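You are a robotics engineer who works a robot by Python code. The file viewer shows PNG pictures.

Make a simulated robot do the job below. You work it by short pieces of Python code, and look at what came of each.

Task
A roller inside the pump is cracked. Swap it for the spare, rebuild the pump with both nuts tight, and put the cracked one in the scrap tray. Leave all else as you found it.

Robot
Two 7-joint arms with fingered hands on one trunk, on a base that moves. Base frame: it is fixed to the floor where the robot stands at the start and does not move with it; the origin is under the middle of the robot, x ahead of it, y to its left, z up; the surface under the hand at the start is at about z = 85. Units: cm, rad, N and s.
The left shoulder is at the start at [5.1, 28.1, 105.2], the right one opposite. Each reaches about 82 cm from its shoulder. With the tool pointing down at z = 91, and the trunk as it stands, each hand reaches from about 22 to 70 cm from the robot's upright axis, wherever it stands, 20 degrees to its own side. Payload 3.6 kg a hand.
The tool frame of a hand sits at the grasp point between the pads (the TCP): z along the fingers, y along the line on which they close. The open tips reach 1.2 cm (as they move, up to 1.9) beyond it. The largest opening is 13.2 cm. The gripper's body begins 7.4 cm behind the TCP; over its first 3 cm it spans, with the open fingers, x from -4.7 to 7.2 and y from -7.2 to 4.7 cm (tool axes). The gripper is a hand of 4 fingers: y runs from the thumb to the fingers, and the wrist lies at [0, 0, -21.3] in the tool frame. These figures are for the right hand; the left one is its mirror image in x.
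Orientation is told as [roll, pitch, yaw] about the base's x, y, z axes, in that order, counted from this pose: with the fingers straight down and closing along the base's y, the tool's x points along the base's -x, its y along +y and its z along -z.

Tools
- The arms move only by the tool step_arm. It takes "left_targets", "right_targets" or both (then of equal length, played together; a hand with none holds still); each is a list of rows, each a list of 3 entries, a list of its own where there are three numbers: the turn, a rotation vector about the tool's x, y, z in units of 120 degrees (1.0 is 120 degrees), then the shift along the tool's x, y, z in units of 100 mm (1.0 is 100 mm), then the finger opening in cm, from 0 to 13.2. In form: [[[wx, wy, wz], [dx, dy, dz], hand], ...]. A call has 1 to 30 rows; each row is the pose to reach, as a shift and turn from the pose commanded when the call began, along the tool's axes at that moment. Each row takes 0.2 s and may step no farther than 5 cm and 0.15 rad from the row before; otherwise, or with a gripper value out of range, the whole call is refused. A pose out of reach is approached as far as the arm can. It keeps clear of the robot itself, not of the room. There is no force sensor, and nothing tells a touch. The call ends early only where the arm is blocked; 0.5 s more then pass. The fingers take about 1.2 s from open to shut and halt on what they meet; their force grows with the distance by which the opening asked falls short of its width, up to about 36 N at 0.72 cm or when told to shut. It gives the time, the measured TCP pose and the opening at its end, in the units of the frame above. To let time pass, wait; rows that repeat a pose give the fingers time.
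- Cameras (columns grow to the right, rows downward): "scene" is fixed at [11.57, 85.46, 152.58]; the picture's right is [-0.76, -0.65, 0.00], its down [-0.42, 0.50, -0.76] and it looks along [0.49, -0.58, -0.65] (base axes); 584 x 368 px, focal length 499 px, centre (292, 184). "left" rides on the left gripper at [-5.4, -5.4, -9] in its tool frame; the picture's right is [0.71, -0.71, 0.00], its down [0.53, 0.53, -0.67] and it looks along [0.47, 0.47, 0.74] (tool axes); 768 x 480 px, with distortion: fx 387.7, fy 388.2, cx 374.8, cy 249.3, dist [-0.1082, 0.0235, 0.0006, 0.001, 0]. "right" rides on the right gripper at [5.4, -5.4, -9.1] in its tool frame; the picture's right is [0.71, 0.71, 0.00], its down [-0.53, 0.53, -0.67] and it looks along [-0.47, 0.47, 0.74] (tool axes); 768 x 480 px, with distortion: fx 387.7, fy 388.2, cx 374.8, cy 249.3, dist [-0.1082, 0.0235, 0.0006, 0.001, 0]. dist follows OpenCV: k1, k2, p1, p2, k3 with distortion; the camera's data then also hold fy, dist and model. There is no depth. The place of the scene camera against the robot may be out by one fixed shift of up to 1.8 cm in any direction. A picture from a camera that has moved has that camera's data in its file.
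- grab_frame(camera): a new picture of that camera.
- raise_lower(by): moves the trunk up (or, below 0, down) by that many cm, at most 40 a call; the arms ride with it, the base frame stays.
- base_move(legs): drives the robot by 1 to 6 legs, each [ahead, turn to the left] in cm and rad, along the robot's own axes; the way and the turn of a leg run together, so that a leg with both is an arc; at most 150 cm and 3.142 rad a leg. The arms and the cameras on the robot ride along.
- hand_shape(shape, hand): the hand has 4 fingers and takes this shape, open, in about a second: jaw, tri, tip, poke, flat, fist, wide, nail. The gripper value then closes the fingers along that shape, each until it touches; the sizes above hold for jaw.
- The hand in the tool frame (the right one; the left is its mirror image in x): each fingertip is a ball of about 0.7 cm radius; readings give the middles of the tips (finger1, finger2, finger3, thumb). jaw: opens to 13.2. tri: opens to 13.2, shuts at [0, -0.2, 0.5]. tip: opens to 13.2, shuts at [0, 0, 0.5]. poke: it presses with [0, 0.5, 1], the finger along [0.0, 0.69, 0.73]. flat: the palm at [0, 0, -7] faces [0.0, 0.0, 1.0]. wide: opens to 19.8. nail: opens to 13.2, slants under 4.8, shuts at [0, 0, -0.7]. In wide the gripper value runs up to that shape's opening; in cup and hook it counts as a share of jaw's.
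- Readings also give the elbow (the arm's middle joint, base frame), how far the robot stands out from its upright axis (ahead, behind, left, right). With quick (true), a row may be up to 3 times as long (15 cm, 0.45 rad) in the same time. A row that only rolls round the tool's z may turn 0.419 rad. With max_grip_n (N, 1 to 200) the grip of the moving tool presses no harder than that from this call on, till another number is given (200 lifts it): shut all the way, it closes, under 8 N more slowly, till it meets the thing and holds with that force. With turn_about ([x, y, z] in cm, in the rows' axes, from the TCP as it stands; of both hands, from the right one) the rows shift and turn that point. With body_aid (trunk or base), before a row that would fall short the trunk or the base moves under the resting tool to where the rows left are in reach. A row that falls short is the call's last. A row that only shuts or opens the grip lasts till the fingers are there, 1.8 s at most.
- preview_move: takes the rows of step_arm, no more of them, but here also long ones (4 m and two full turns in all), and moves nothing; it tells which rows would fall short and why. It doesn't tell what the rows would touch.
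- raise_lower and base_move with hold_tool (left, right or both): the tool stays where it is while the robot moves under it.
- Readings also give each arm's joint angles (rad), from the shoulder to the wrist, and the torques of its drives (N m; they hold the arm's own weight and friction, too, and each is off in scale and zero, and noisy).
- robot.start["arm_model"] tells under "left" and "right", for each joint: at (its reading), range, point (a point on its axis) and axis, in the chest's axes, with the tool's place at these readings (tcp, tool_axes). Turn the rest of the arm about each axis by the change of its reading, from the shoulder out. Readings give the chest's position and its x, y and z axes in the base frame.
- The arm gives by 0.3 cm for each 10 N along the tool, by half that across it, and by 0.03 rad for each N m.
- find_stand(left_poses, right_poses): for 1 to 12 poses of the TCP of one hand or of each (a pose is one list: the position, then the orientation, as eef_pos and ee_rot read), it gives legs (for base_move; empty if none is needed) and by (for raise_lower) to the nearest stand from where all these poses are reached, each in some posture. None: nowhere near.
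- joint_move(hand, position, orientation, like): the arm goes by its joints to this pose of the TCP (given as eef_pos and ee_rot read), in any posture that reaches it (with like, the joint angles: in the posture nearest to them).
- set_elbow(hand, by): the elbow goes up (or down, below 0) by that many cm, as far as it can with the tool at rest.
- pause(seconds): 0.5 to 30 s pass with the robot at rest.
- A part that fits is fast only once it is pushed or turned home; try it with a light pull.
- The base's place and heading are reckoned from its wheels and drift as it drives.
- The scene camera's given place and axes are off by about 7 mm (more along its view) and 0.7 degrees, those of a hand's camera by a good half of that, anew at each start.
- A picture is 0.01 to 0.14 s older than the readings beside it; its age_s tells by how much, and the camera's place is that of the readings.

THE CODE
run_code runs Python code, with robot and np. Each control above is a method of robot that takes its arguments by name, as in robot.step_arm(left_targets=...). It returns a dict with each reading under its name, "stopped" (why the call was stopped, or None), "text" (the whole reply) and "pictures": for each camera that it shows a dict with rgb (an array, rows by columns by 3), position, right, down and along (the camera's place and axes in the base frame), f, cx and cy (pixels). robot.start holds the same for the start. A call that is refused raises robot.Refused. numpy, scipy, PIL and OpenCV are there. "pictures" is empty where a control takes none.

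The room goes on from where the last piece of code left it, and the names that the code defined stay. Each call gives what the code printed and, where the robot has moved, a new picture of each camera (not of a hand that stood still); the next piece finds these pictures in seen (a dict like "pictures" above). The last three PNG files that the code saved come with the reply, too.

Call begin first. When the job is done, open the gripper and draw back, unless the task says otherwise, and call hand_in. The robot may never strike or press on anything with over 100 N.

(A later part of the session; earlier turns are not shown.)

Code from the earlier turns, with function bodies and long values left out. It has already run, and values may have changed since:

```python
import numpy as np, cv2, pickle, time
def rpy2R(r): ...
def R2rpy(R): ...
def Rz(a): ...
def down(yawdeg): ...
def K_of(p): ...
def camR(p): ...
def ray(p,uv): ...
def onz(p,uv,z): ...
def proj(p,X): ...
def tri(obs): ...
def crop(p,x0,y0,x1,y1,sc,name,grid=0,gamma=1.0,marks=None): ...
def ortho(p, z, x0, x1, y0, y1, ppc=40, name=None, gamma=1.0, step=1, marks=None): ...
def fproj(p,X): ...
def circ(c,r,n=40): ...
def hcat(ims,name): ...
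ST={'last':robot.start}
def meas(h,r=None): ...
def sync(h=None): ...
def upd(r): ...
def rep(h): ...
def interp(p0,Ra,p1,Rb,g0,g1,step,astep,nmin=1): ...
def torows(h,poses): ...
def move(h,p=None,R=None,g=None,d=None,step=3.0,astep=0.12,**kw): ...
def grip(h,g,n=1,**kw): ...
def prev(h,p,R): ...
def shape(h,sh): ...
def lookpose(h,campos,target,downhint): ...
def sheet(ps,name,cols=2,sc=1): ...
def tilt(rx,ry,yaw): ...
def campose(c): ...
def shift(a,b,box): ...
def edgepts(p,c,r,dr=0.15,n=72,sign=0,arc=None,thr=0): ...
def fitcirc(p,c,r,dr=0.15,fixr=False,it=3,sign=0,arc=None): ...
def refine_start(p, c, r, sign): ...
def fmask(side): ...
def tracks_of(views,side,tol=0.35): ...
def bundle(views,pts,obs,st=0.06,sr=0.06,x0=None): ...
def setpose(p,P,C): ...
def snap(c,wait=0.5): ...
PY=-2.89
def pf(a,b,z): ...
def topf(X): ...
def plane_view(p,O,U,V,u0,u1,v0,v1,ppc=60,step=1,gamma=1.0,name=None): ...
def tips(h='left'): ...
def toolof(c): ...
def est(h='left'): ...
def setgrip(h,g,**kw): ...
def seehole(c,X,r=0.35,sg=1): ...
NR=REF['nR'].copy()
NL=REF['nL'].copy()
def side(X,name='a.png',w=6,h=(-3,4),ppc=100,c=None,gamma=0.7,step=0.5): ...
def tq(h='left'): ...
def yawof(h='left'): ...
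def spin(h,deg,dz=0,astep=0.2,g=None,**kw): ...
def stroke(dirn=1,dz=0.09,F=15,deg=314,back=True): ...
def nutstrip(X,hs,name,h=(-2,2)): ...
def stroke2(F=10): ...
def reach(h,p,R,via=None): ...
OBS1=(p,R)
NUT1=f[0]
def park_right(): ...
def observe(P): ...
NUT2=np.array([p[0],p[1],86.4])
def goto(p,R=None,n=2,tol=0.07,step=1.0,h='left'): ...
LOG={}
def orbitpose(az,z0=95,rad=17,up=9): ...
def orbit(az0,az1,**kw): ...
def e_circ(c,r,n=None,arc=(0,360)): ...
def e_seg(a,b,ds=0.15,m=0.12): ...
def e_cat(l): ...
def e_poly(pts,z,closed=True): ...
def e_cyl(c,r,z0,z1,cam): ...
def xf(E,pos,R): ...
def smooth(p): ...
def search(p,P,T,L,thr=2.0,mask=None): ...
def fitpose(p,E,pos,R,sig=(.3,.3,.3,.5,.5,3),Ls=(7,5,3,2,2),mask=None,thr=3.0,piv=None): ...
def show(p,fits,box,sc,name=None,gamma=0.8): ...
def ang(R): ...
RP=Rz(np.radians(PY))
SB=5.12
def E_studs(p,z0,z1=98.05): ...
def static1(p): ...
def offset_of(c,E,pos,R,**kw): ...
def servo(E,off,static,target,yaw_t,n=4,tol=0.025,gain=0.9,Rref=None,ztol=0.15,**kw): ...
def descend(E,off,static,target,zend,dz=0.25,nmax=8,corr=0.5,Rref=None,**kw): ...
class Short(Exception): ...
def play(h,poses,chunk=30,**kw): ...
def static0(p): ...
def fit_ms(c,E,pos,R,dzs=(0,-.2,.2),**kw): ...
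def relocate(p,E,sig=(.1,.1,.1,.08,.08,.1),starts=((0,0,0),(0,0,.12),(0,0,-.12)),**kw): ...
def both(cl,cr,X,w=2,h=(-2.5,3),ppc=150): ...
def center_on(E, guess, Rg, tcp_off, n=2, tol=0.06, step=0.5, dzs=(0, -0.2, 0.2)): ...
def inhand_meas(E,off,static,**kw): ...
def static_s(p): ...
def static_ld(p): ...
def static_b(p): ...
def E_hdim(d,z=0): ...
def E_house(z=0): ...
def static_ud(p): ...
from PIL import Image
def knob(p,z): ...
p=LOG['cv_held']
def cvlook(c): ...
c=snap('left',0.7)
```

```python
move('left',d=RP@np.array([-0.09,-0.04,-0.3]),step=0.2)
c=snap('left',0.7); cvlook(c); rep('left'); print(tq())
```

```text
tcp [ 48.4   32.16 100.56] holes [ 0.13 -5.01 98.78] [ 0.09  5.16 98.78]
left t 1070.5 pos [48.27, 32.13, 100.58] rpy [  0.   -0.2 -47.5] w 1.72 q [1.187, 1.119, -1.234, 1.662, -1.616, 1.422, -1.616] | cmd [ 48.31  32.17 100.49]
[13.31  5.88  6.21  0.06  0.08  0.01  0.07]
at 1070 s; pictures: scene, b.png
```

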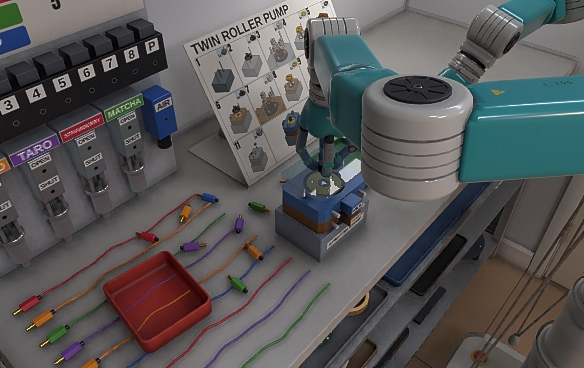

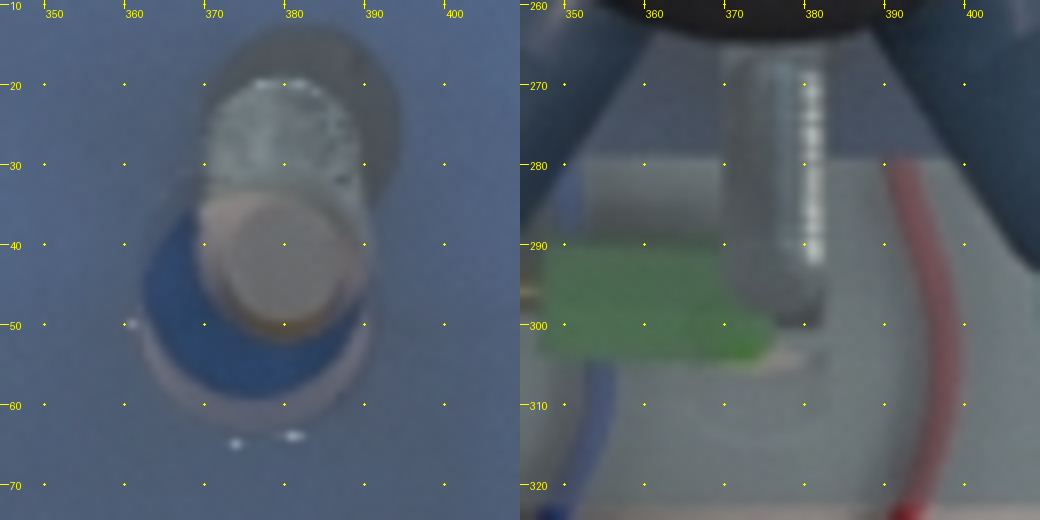

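```python
move('left',d=RP@np.array([-0.09,0,-0.1]),step=0.2)
c=snap('left',0.6); a1=hcat([crop(c,345,10,410,75,6,None,grid=10,gamma=0.9),crop(c,345,260,410,325,6,None,grid=10,gamma=0.9)],'a.png')
move('left',d=RP@np.array([0,0,-0.35]),step=0.15)
c=snap('left',0.7); cvlook(c); rep('left'); print(tq())
```

```text
tcp [48.16 32.16 99.88] holes [-0.1  -5.02 98.1 ] [-0.15  5.16 98.1 ]
left t 1073.6 pos [48.1, 32.23, 99.95] rpy [  0.1  -0.1 -47.6] w 1.76 q [1.176, 1.119, -1.239, 1.667, -1.627, 1.41, -1.614] | cmd [ 48.22  32.18 100.04]
[12.54  6.38  6.05  0.1   0.12  0.11  0.08]
at 1074 s; pictures: scene, left, a.png, b.png
```

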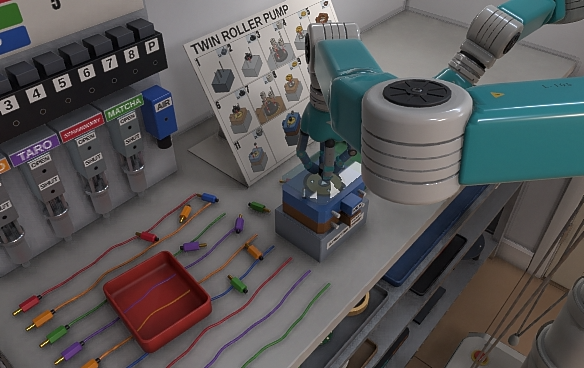

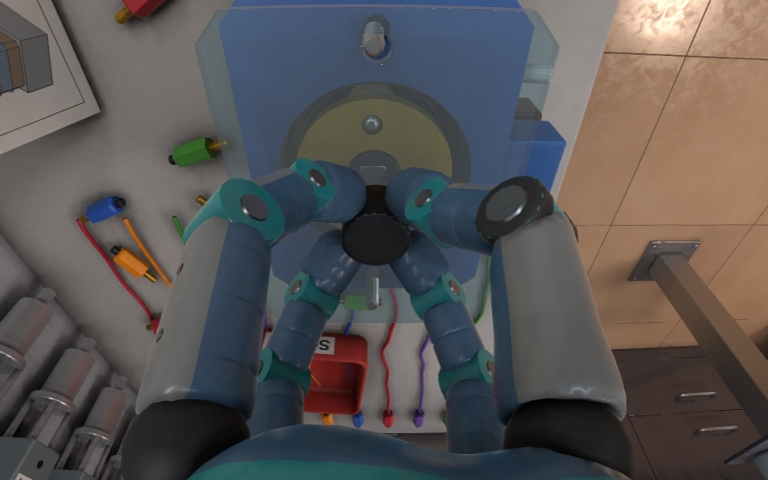

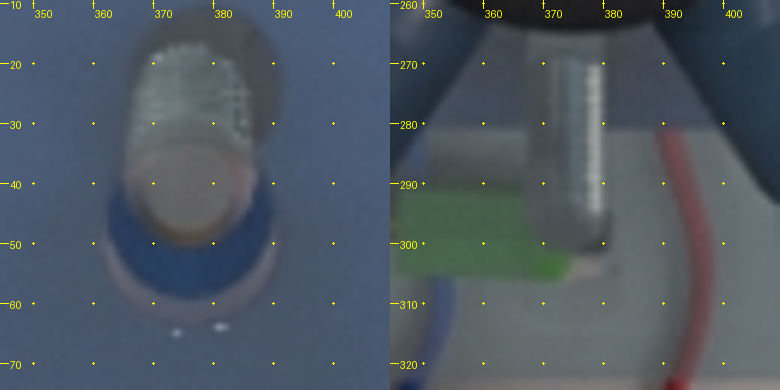

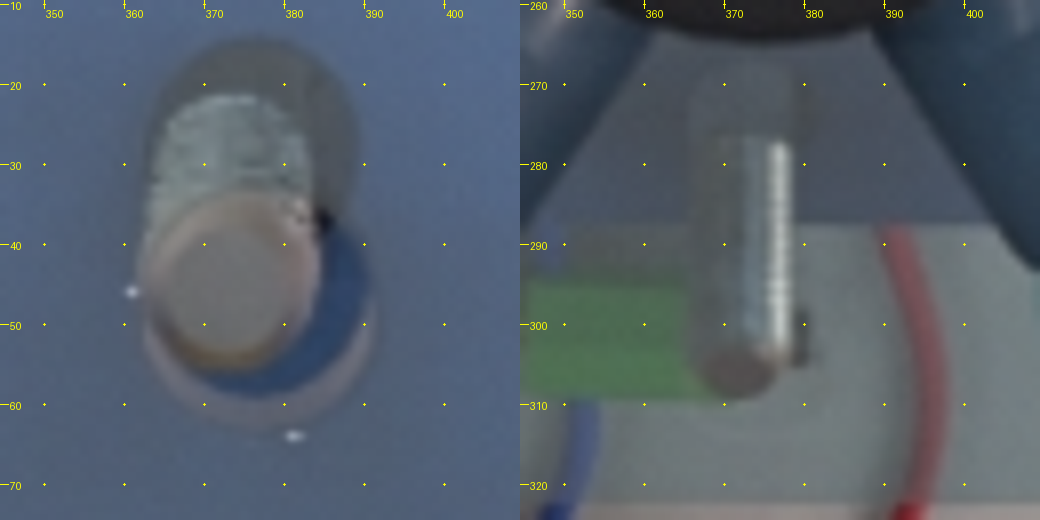

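```python
move('left',d=RP@np.array([0.07,-0.05,-0.3]),step=0.15); rep('left'); print(tq())
for k in range(3):
    move('left',d=[0,0,-0.4],step=0.15); rep('left'); print(tq())
c=snap('left',0.7); cvlook(c); cr=snap('right',0)
side(np.array([NR[0],NR[1],96.5])+[-0.65,0.3,0],'a.png',w=5,h=(-2,4),ppc=100,c=cr)
```

```text
left t 1074.7 pos [48.16, 32.09, 99.85] rpy [  0.   -0.1 -47.6] w 1.86 q [1.175, 1.114, -1.239, 1.663, -1.628, 1.408, -1.613] | cmd [48.29 32.12 99.74]
[13.28  5.59  6.59 -0.07  0.1   0.04  0.05]
left t 1075.8 pos [48.22, 32.02, 99.28] rpy [  0.   -0.1 -47.6] w 1.86 q [1.168, 1.11, -1.243, 1.658, -1.635, 1.401, -1.616] | cmd [48.29 32.12 99.34]
[12.81  5.61  6.15  0.23  0.08  0.01  0.08]
left t 1076.9 pos [48.14, 31.98, 98.79] rpy [  0.   -0.1 -47.6] w 1.86 q [1.162, 1.105, -1.246, 1.656, -1.641, 1.395, -1.614] | cmd [48.29 32.12 98.94]
[13.23  6.56  6.1   0.4   0.11  0.02  0.09]
left t 1078.0 pos [48.26, 32.08, 98.53] rpy [  0.   -0.1 -47.6] w 1.86 q [1.157, 1.101, -1.248, 1.651, -1.646, 1.389, -1.616] | cmd [48.29 32.12 98.54]
[13.07  5.38  6.32  0.1   0.08  0.08  0.05]
tcp [48.33 32.08 98.48] holes [ 0.07 -5.09 96.7 ] [ 0.02  5.09 96.7 ]
at 1079 s; pictures: scene, left, b.png, a.png
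```

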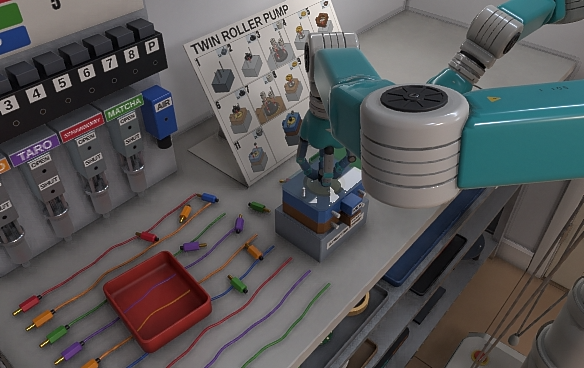

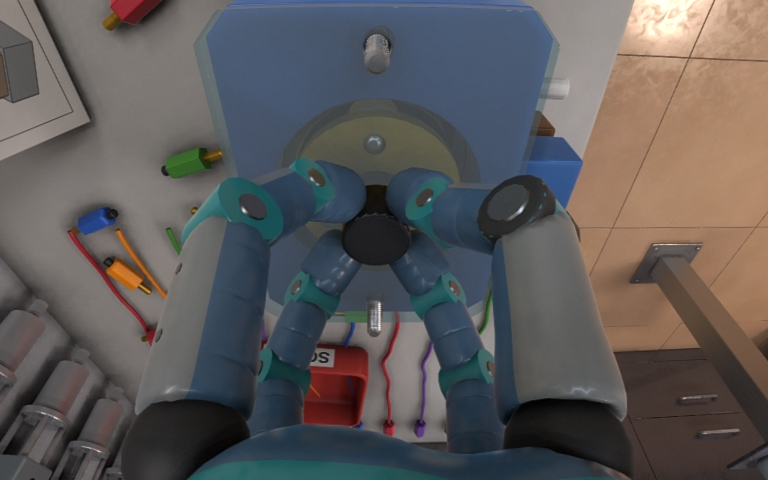

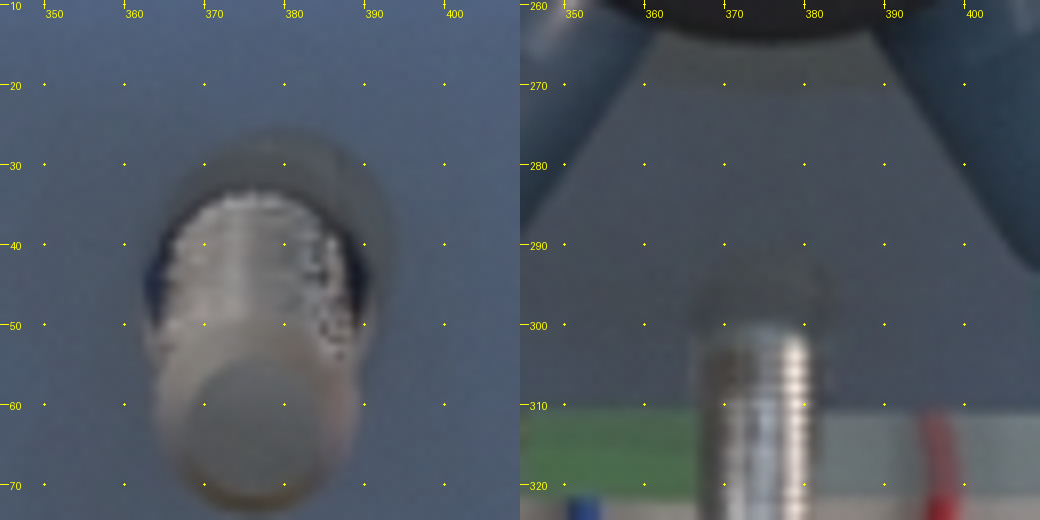

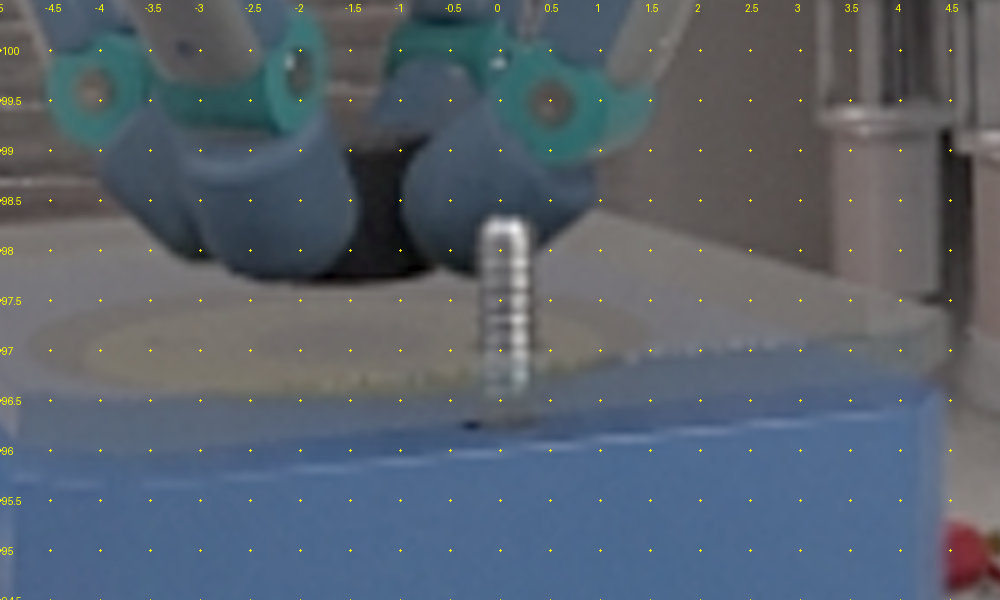

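```python
move('left',d=[0,0,-0.14],step=0.15); rep('left'); print(tq())
move('left',d=[0,0,-0.1],step=0.15); rep('left'); print(tq())
grip('left',3.3); c=snap('left',0.7); LOG['cv_done']=c
move('left',d=[0,0,4.5],step=1.0); cr=snap('right',0.6)
side(np.array([NR[0],NR[1],96.5])+[-0.65,0.3,0],'a.png',w=5,h=(-2,4),ppc=100,c=cr)
sheet([c,LOG['cover_pre']],'b.png')
```

```text
left t 1079.4 pos [48.28, 32.17, 98.45] rpy [  0.   -0.1 -47.6] w 1.86 q [1.154, 1.101, -1.25, 1.651, -1.648, 1.386, -1.616] | cmd [48.29 32.12 98.4 ]
[13.13  5.53  6.29 -0.04  0.09  0.06  0.08]
left t 1080.1 pos [48.11, 32.06, 98.2] rpy [  0.1  -0.2 -47.4] w 1.84 q [1.154, 1.1, -1.25, 1.651, -1.649, 1.386, -1.616] | cmd [48.29 32.12 98.3 ]
[12.59  6.24  5.99  0.08  0.06 -0.08  0.07]
at 1084 s; pictures: scene, left, a.png, b.png
```

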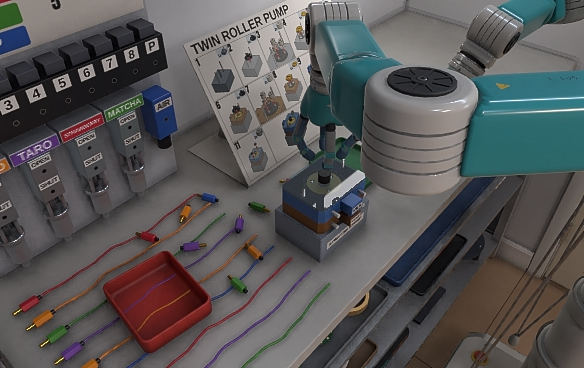

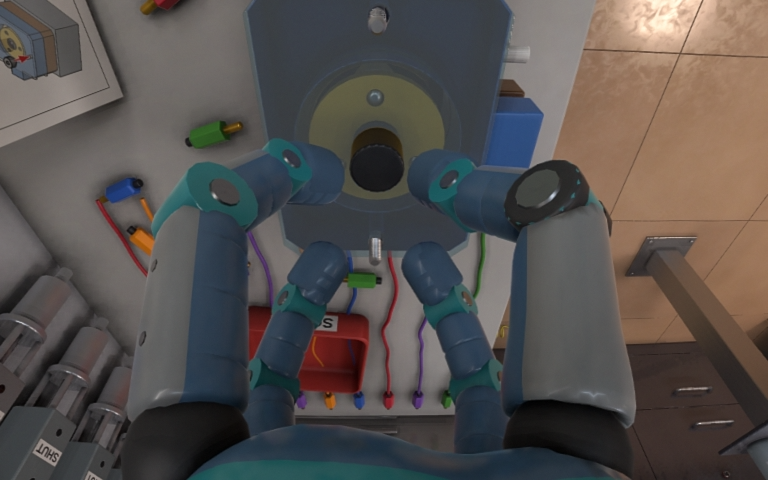

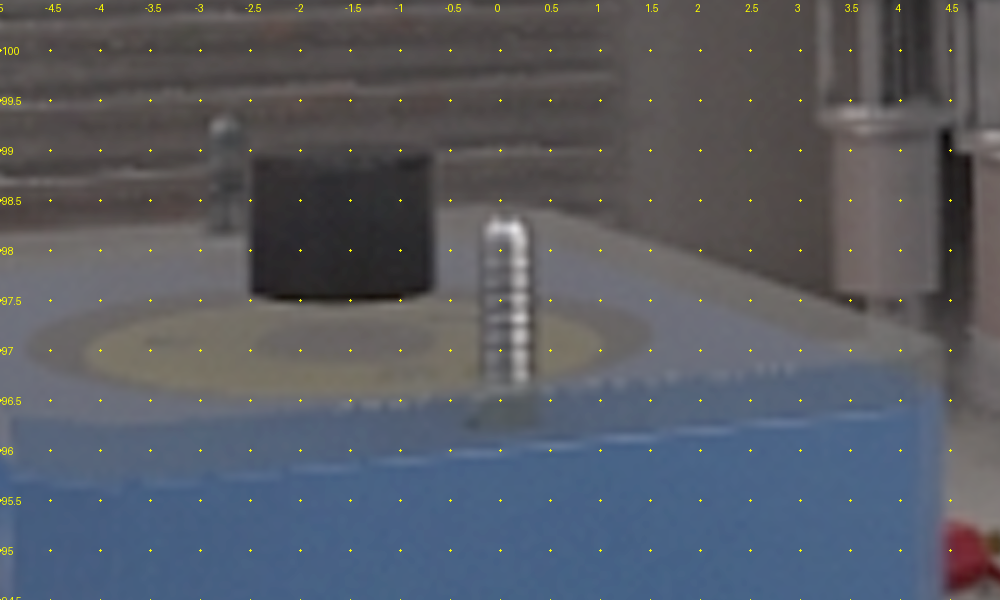

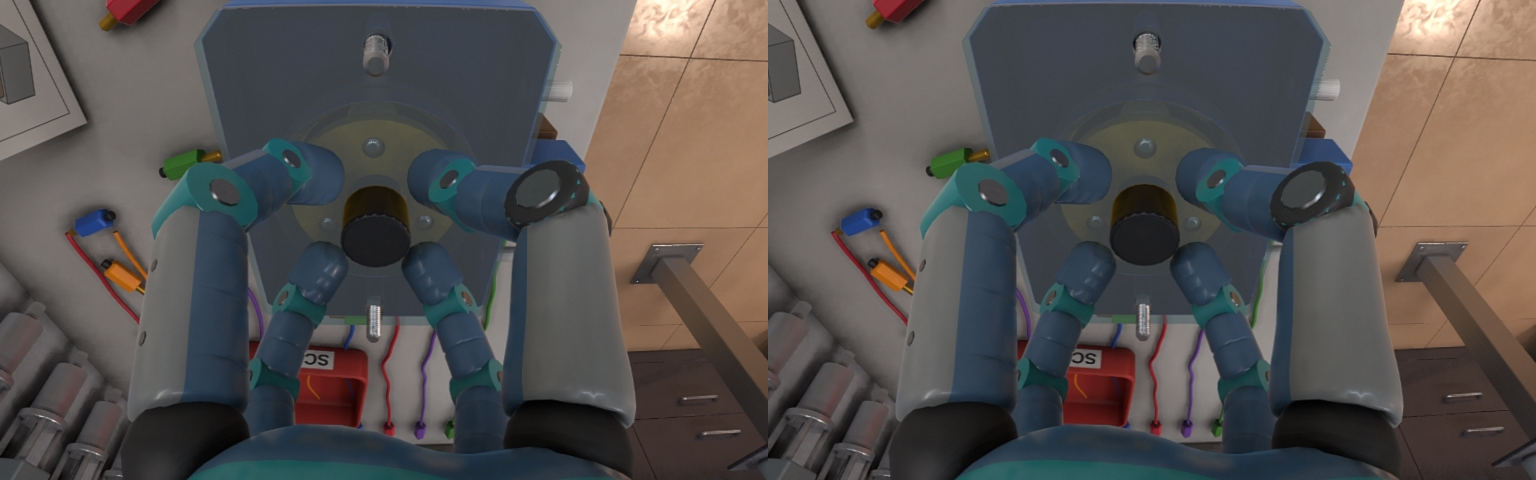

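```python
print(NUT1,NUT2,NR,NL)
park_right()
move('left',[48.3,32.1,104],down(-45))
move('left',[54.5,4.1,103],down(-45))
move('left',[54.5,4.1,89.5],step=2)
c=snap('left',0.8); rep('left')
for X in [(54.4,4.1,86.4),(52.7,-1.1,86.4)]:
    print(proj(c,np.array(X)))
f=seehole(c,np.array([54.4,4.1,86.4])); print(f)
uv=proj(c,np.array([54.4,4.1,86.4]))[0].astype(int)
crop(c,uv[0]-60,uv[1]-60,uv[0]+60,uv[1]+60,7,'a.png',grid=10)
```

```text
[54.436  4.104 86.4  ] [52.711 -1.083 86.4  ] [48.042 27.045 98.253] [48.559 37.279 98.23 ]
left t 1094.3 pos [54.7, 4.1, 89.46] rpy [ -0.1  -0.2 -44.9] w 3.39 q [1.318, 0.134, -1.367, 0.702, -1.716, 1.307, -1.536] | cmd [54.5  4.1 89.5]
[[381.887 185.305]]
[[444.695  31.631]]
(array([54.387,  4.089, 86.4  ]), np.float64(0.34275196681075537), 0.7361111111111112)
at 1094 s; pictures: scene, right, left, a.png
```

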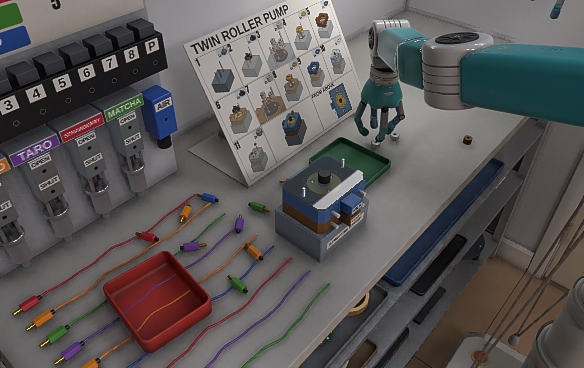

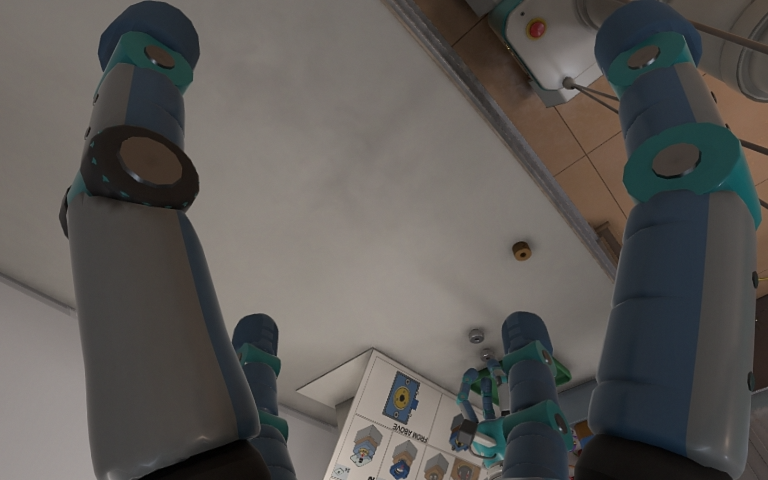

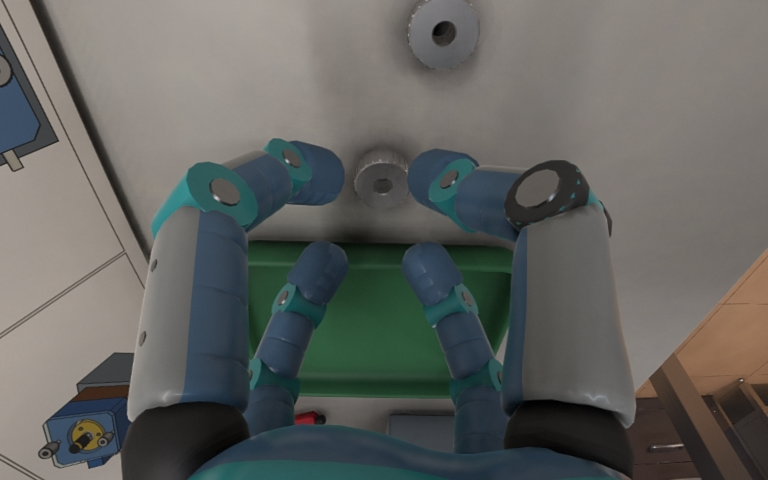

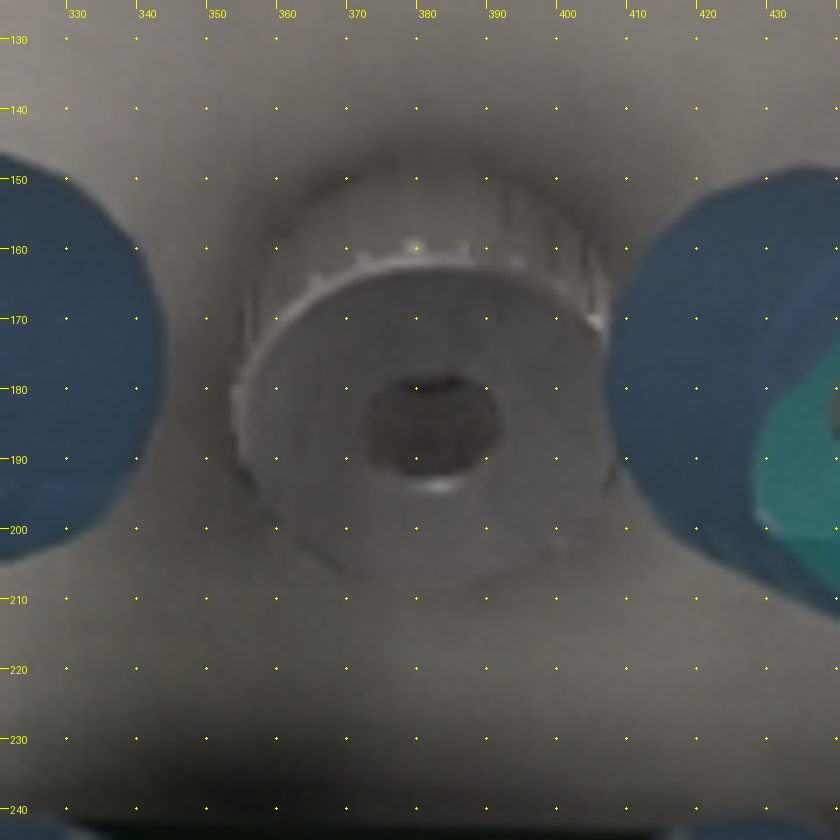

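```python
c=goto([54.39,4.09,87.3],tol=0.1,n=1)
c=goto([54.39,4.09,86.5],tol=0.06,step=0.4)
rep('left')
f=seehole(c,np.array([54.39,4.09,86.4])); print(f, f[0]-toolof(c)[0])
crop(c,300,150,460,310,5,'a.png',grid=10)
```

```text
goto err [ 0.09  0.07 -0.05] rot [-0.15  0.07  0.07]
goto err [-0.   -0.01 -0.06] rot [-0.17  0.11  0.1 ]
left t 1100.0 pos [54.43, 4.16, 86.51] rpy [ -0.1  -0.1 -44.9] w 3.39 q [1.279, 0.079, -1.382, 0.599, -1.724, 1.257, -1.587] | cmd [54.5   4.14 86.43]
(array([54.366,  4.054, 86.4  ]), np.float64(0.3245383738535738), 0.9583333333333334) [ 0.006  0.012 -0.206]
at 1100 s; pictures: scene, left, a.png
```

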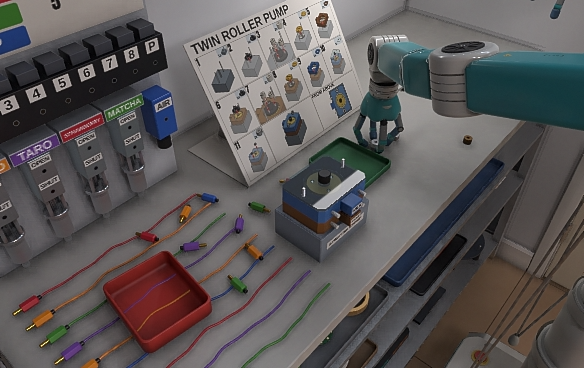

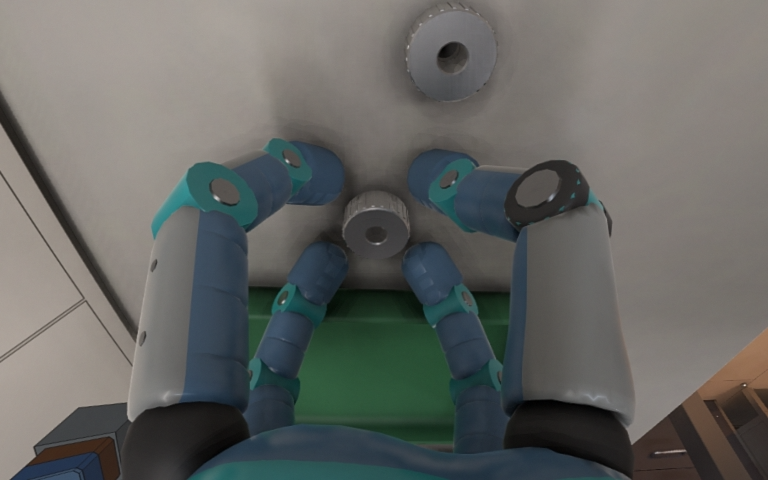

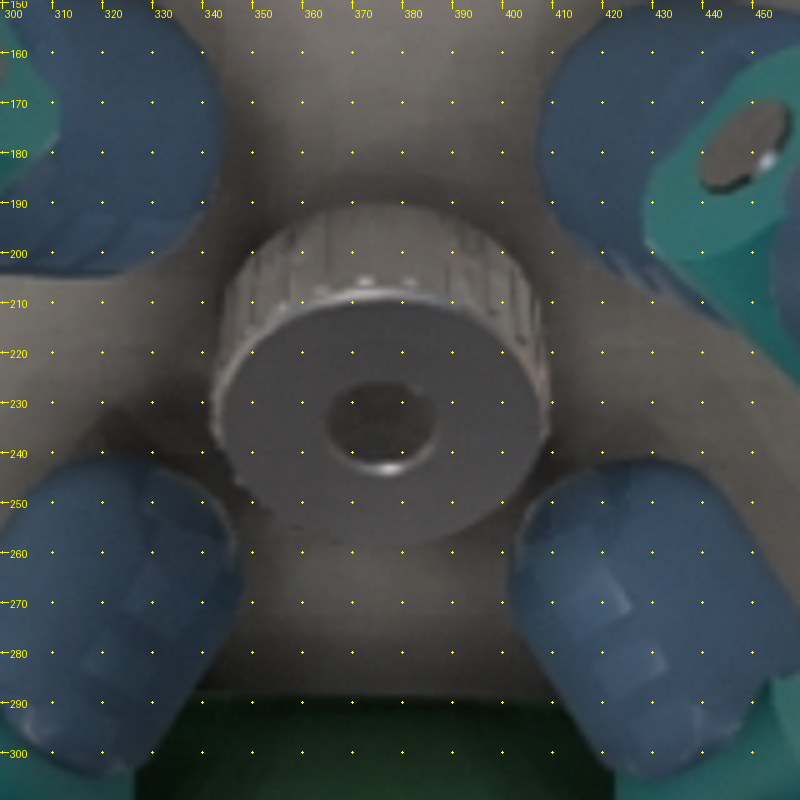

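```python
grip('left',0,max_grip_n=10); rep('left'); c1=snap('left',0.6)
move('left',d=[0,0,2],step=0.6); c2=snap('left',0.6); rep('left')
tp,tR=toolof(c2); f=seehole(c2,tp+[0,0,-0.15]); print(f,f[0]-tp)
hcat([crop(c1,320,170,440,290,4,None,grid=10),crop(c2,320,170,440,290,4,None,grid=10)],'a.png')
if 1.5<ST['last']['left_width']<2.3:
    move('left',[54.5,4.1,103],step=2.5)
    move('left',[NR[0]+0.1,NR[1],103],down(-45),step=2.5)
    observe(OBS1); rep('left')
```

```text
left t 1101.6 pos [54.43, 4.16, 86.49] rpy [ -0.1  -0.1 -44.9] w 1.79 q [1.279, 0.079, -1.382, 0.599, -1.724, 1.257, -1.587] | cmd [54.5   4.14 86.43]
left t 1104.1 pos [54.48, 3.96, 88.25] rpy [ -0.1  -0.1 -44.9] w 1.74 q [1.304, 0.12, -1.377, 0.675, -1.717, 1.286, -1.548] | cmd [54.5   4.14 88.43]
(array([54.518,  4.003, 88.107]), np.float64(0.330631815203789), 1.0) [-0.007 -0.043 -0.15 ]
left t 1112.3 pos [48.17, 27.04, 103.04] rpy [ -0.1  -0.1 -44.9] w 1.73 q [1.281, 1.044, -1.25, 1.696, -1.587, 1.475, -1.443] | cmd [ 48.14  27.04 103.  ]
at 1112 s; pictures: scene, right, left, a.png
```

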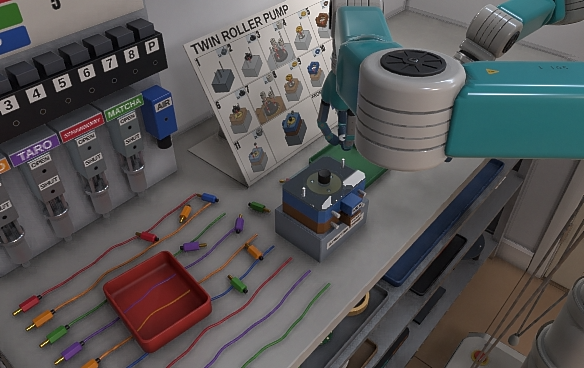

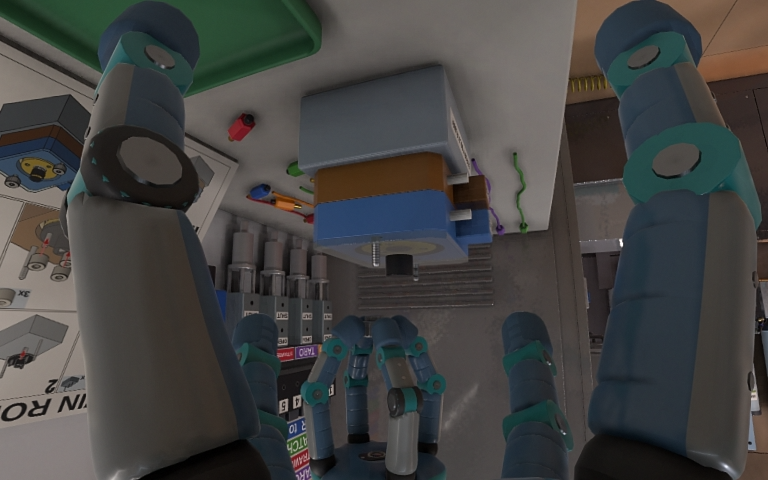

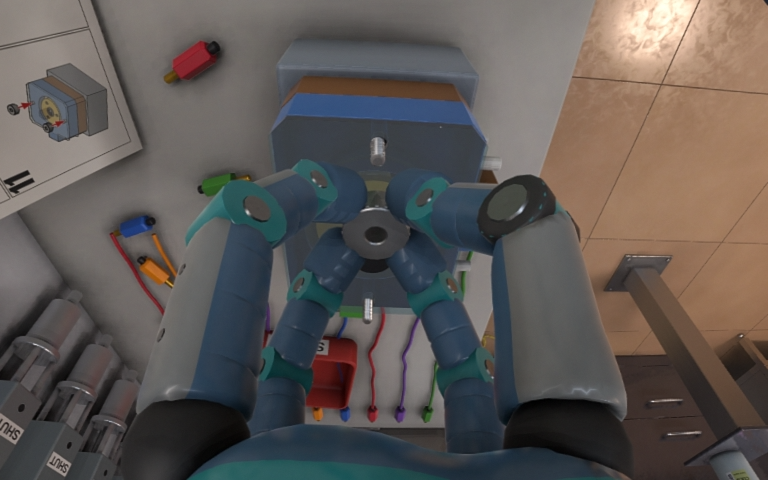

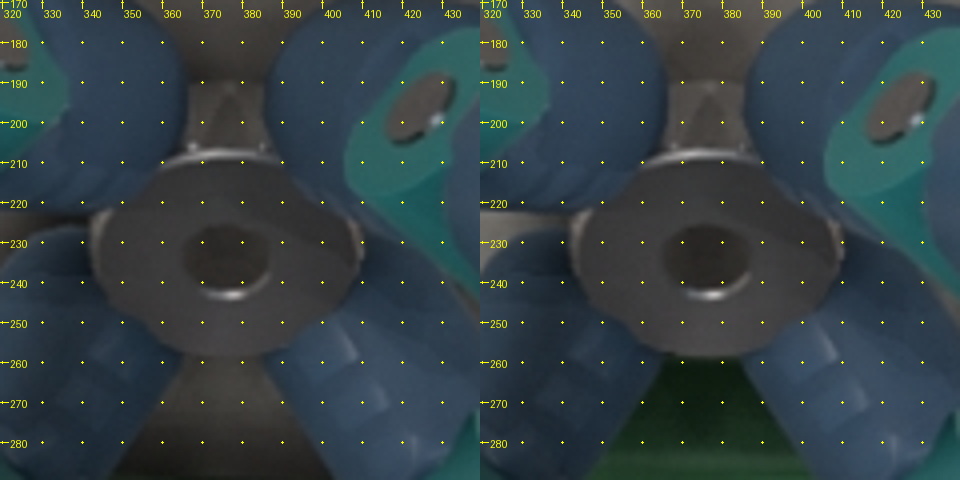

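```python
spin('left',90,astep=0.25)
c=goto([NR[0],NR[1],100.5],tol=0.06)
cr=snap('right',0); rep('left')
XR=np.array([NR[0]-0.65,NR[1]+0.3,98.3])
def nutlook(cl,cr,XR,name='a.png'):
    a=crop(cl,335,140,415,265,6,None,grid=10,gamma=0.8)
    b=side(XR,None,w=2,h=(-2,3),ppc=150,c=cr)
    hcat([a,b],name)
nutlook(c,cr,XR)
tp,tR=toolof(c); f=seehole(c,tp+[0,0,-0.15]); print(f,f[0]-tp)
print(proj(c,np.array([[f[0][0],f[0][1],z] for z in (96.85,97.5,98.3)])))
```

```text
goto err [0.1  0.05 0.06] rot [ 0.21  0.17 -0.16]
left t 1118.2 pos [47.9, 27.06, 100.44] rpy [ 0.3 -0.1 44.9] w 1.73 q [1.225, 1.018, -1.243, 1.686, -1.639, 1.454, 0.122] | cmd [ 48.14  27.07 100.53]
Traceback (most recent call last):
  File "code120", line 9, in <module>
    nutlook(c,cr,XR)
    ~~~~~~~^^^^^^^^^
  File "code120", line 8, in nutlook
    hcat([a,b],name)
    ~~~~^^^^^^^^^^^^
AttributeError: 'tuple' object has no attribute 'width'
at 1118 s; pictures: scene, left
```

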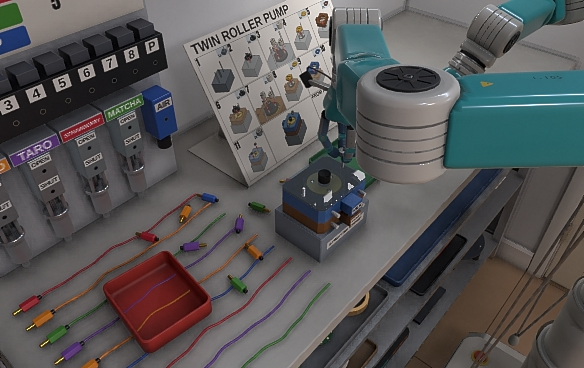

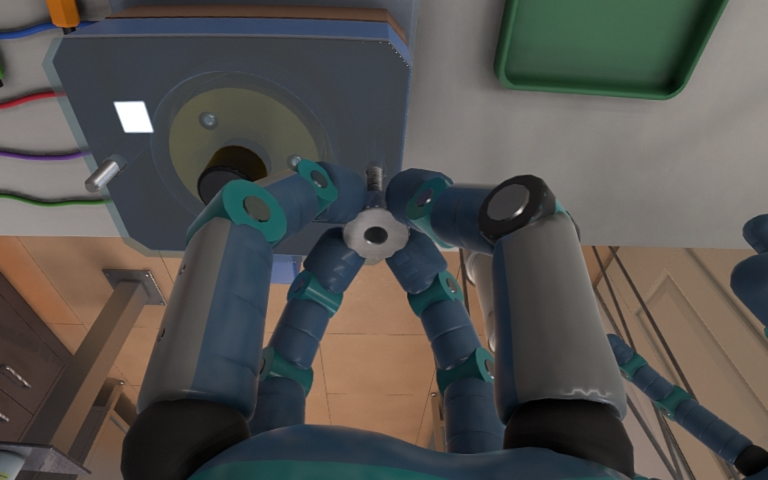

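```python
def nutlook(cl,cr,XR,name='a.png'):
    a=crop(cl,335,140,415,265,6,None,grid=10,gamma=0.8)
    side(XR,'tmp.png',w=2,h=(-2,3),ppc=150,c=cr); b=Image.open('tmp.png').copy()
    import os; os.remove('tmp.png')
    hcat([a,b],name)
nutlook(c,cr,XR)
tp,tR=toolof(c); f=seehole(c,tp+[0,0,-0.15]); print(f,f[0]-tp)
print(proj(c,np.array([[f[0][0],f[0][1],z] for z in (96.85,97.5,98.3)])))
print(cr['position'])
```

```text
(array([ 47.974,  26.941, 100.299]), np.float64(0.3626784999192902), 0.8194444444444444) [-0.011  0.014 -0.15 ]
[[375.631 176.353]
 [375.588 185.777]
 [375.532 198.347]]
[ 37.01   2.83 101.92]
at 1118 s; pictures: a.png
```

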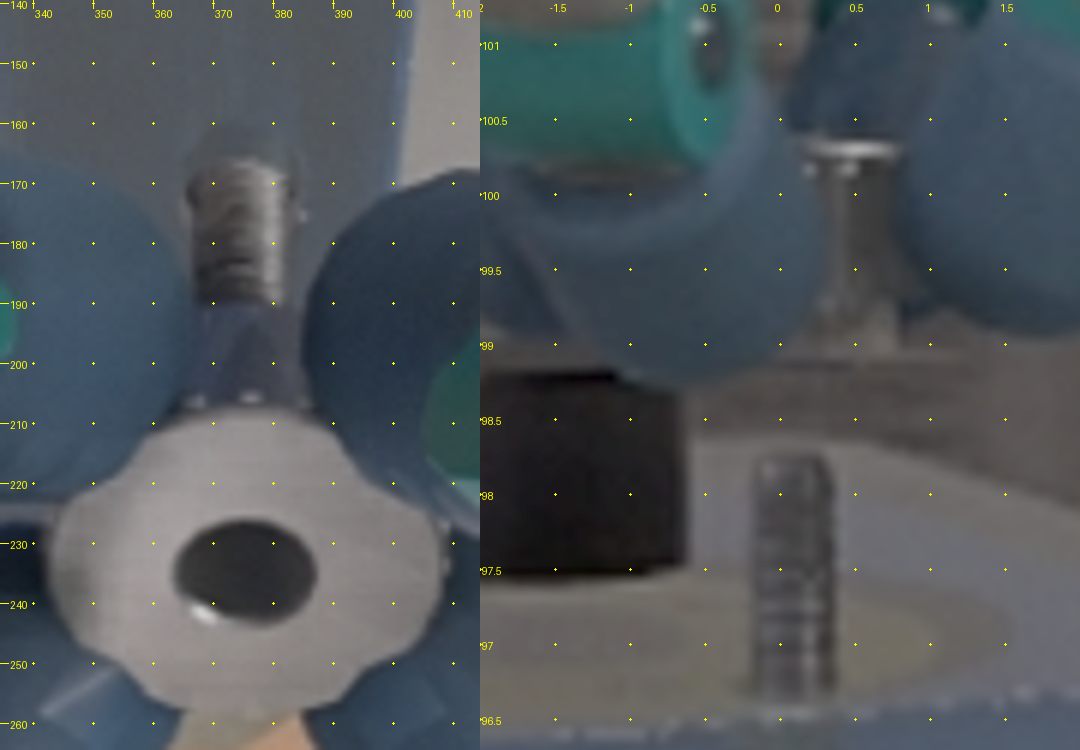

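```python
spin('left',155.5,astep=0.25)
move('left',d=[0.05,0.05,-0.1],step=0.2)
c=snap('left',0.7); cr=snap('right',0); rep('left')
def nl(X=NR,XR=XR):
    c=snap('left',0.6); cr=snap('right',0); rep('left'); print(tq())
    nutlook(c,cr,XR)
    tp,tR=toolof(c); f=seehole(c,tp+[0,0,-0.15])
    if f is not None:
        print(f[0].round(2),(f[0]-tp).round(2),round(f[1],2),round(f[2],2)); print(proj(c,np.array([[f[0][0],f[0][1],z] for z in (96.85,97.5,98.3)])).round(1).tolist())
    return c,cr
c,cr=nl()
```

```text
left t 1122.8 pos [48.16, 27.03, 100.4] rpy [   0.1   -0.1 -159.8] w 1.73 q [1.162, 0.998, -1.162, 1.677, -1.682, 1.494, 2.822] | cmd [ 48.19  27.12 100.43]
left t 1123.4 pos [48.16, 27.03, 100.41] rpy [   0.1   -0.1 -159.8] w 1.73 q [1.162, 0.998, -1.162, 1.677, -1.682, 1.494, 2.822] | cmd [ 48.19  27.12 100.43]
[13.5   5.43  6.02  0.44  0.08  0.05  0.13]
[ 48.17  27.09 100.32] [ 0.   -0.02 -0.15] 0.36 0.94
[[375.3, 176.2], [375.3, 185.5], [375.3, 198.0]]
at 1123 s; pictures: scene, left, a.png
```

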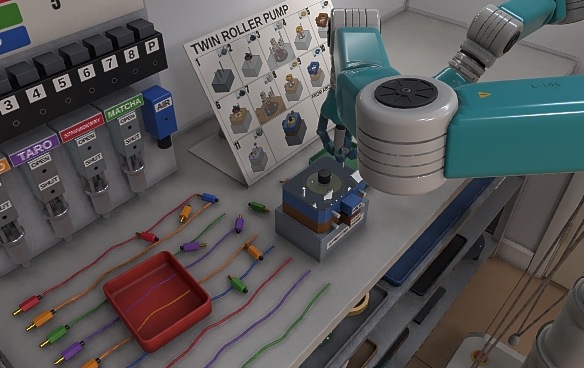

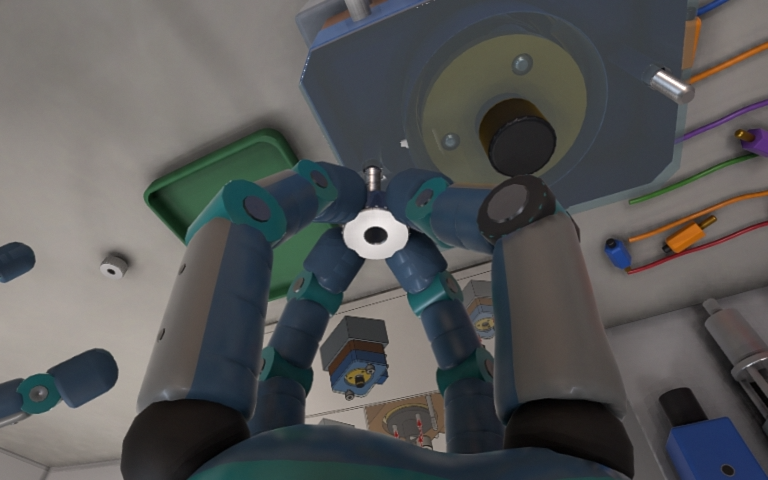

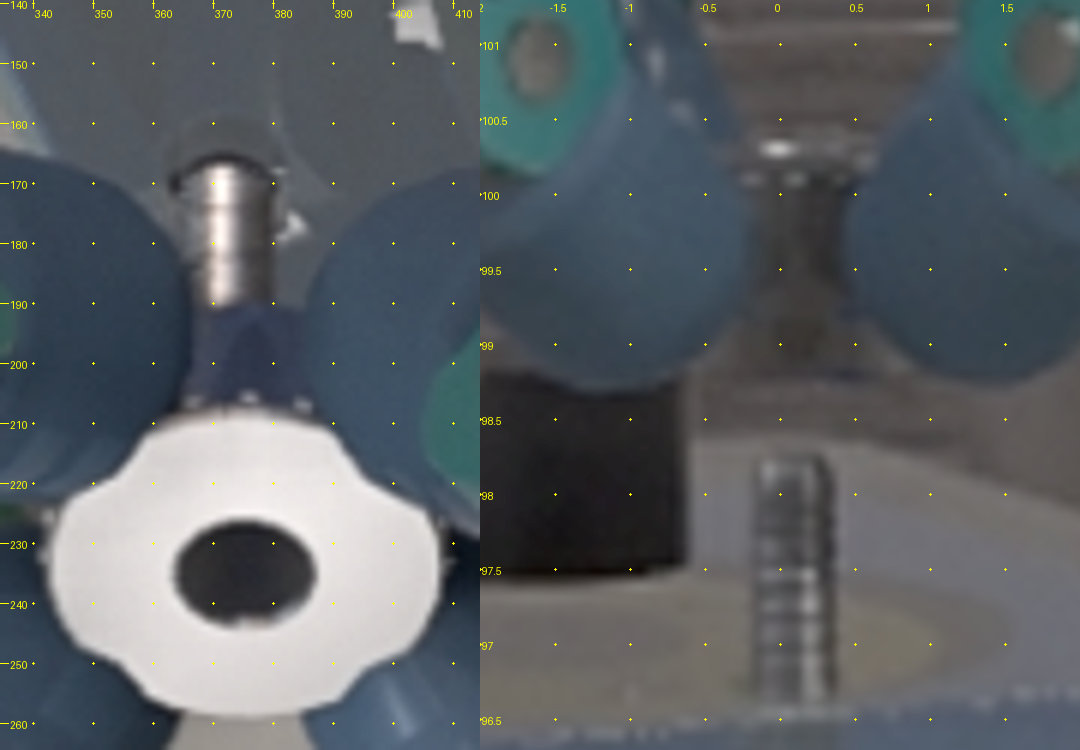

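```python
move('left',d=[-0.04,-0.09,-0.35],step=0.15)
c,cr=nl()
```

```text
left t 1125.1 pos [48.17, 27.04, 100.01] rpy [   0.1   -0.1 -159.8] w 1.73 q [1.159, 0.993, -1.166, 1.674, -1.688, 1.491, 2.824] | cmd [ 48.15  27.03 100.08]
[13.31  5.24  6.    0.39  0.08  0.08  0.02]
[48.23 27.07 99.89] [ 0.   -0.02 -0.15] 0.36 0.9
[[375.3, 182.5], [375.3, 192.3], [375.3, 205.4]]
at 1125 s; pictures: scene, left, a.png
```

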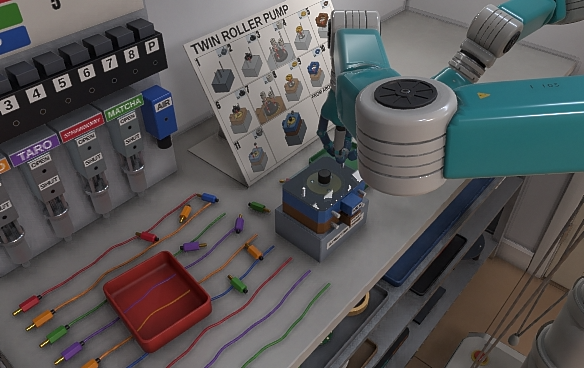

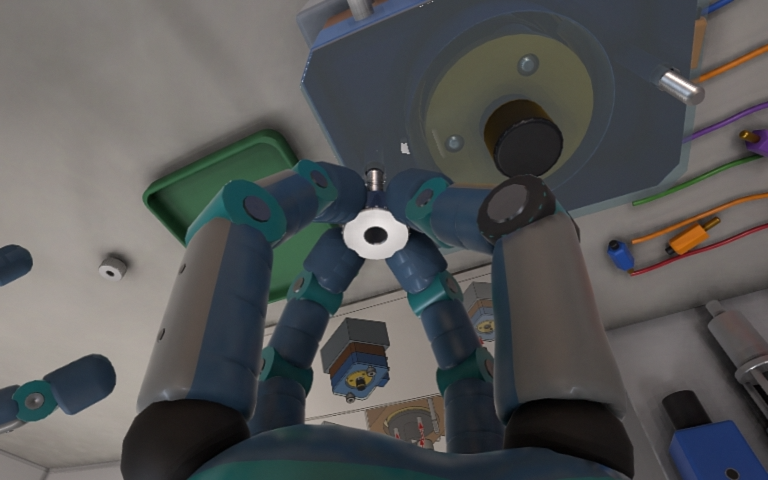

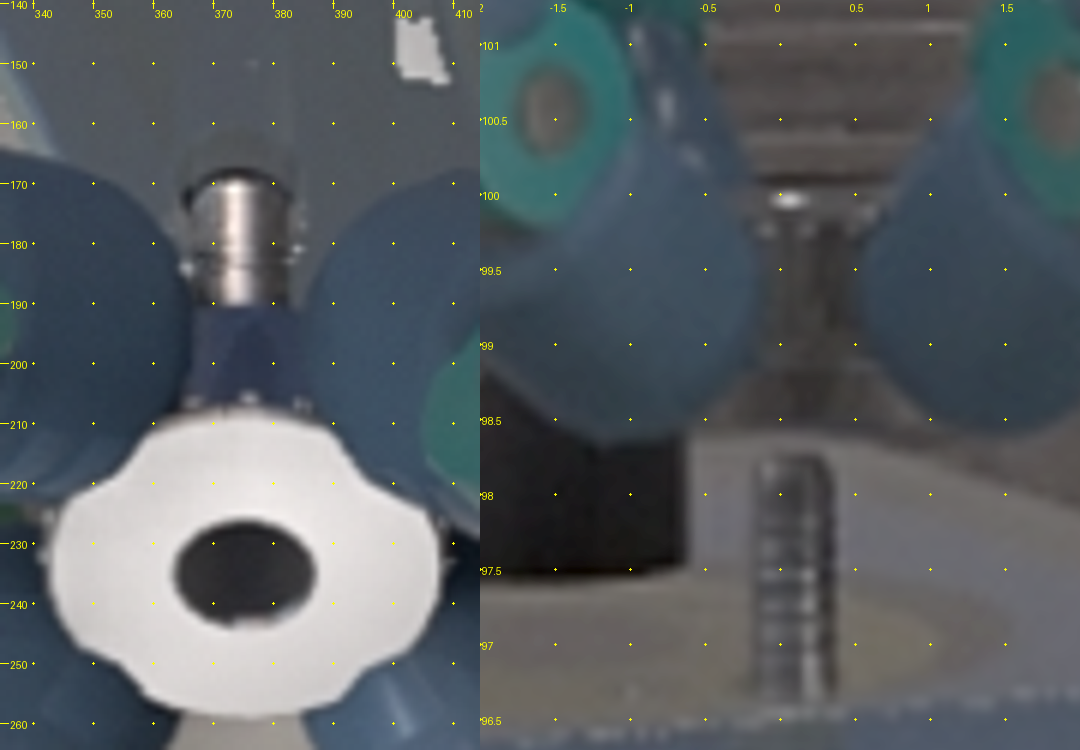

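```python
move('left',d=[-0.11,0.0,-0.05],step=0.15)
c,cr=nl()
```

```text
left t 1126.4 pos [47.85, 27.02, 99.98] rpy [   0.1   -0.1 -159.8] w 1.72 q [1.155, 0.997, -1.166, 1.681, -1.689, 1.489, 2.827] | cmd [ 48.04  27.03 100.03]
[13.61  5.1   6.31  0.16  0.06  0.04  0.08]
[48.01 27.01 99.82] [ 0.   -0.03 -0.15] 0.36 0.86
[[375.3, 183.4], [375.2, 193.4], [375.2, 206.6]]
at 1126 s; pictures: scene, a.png
```

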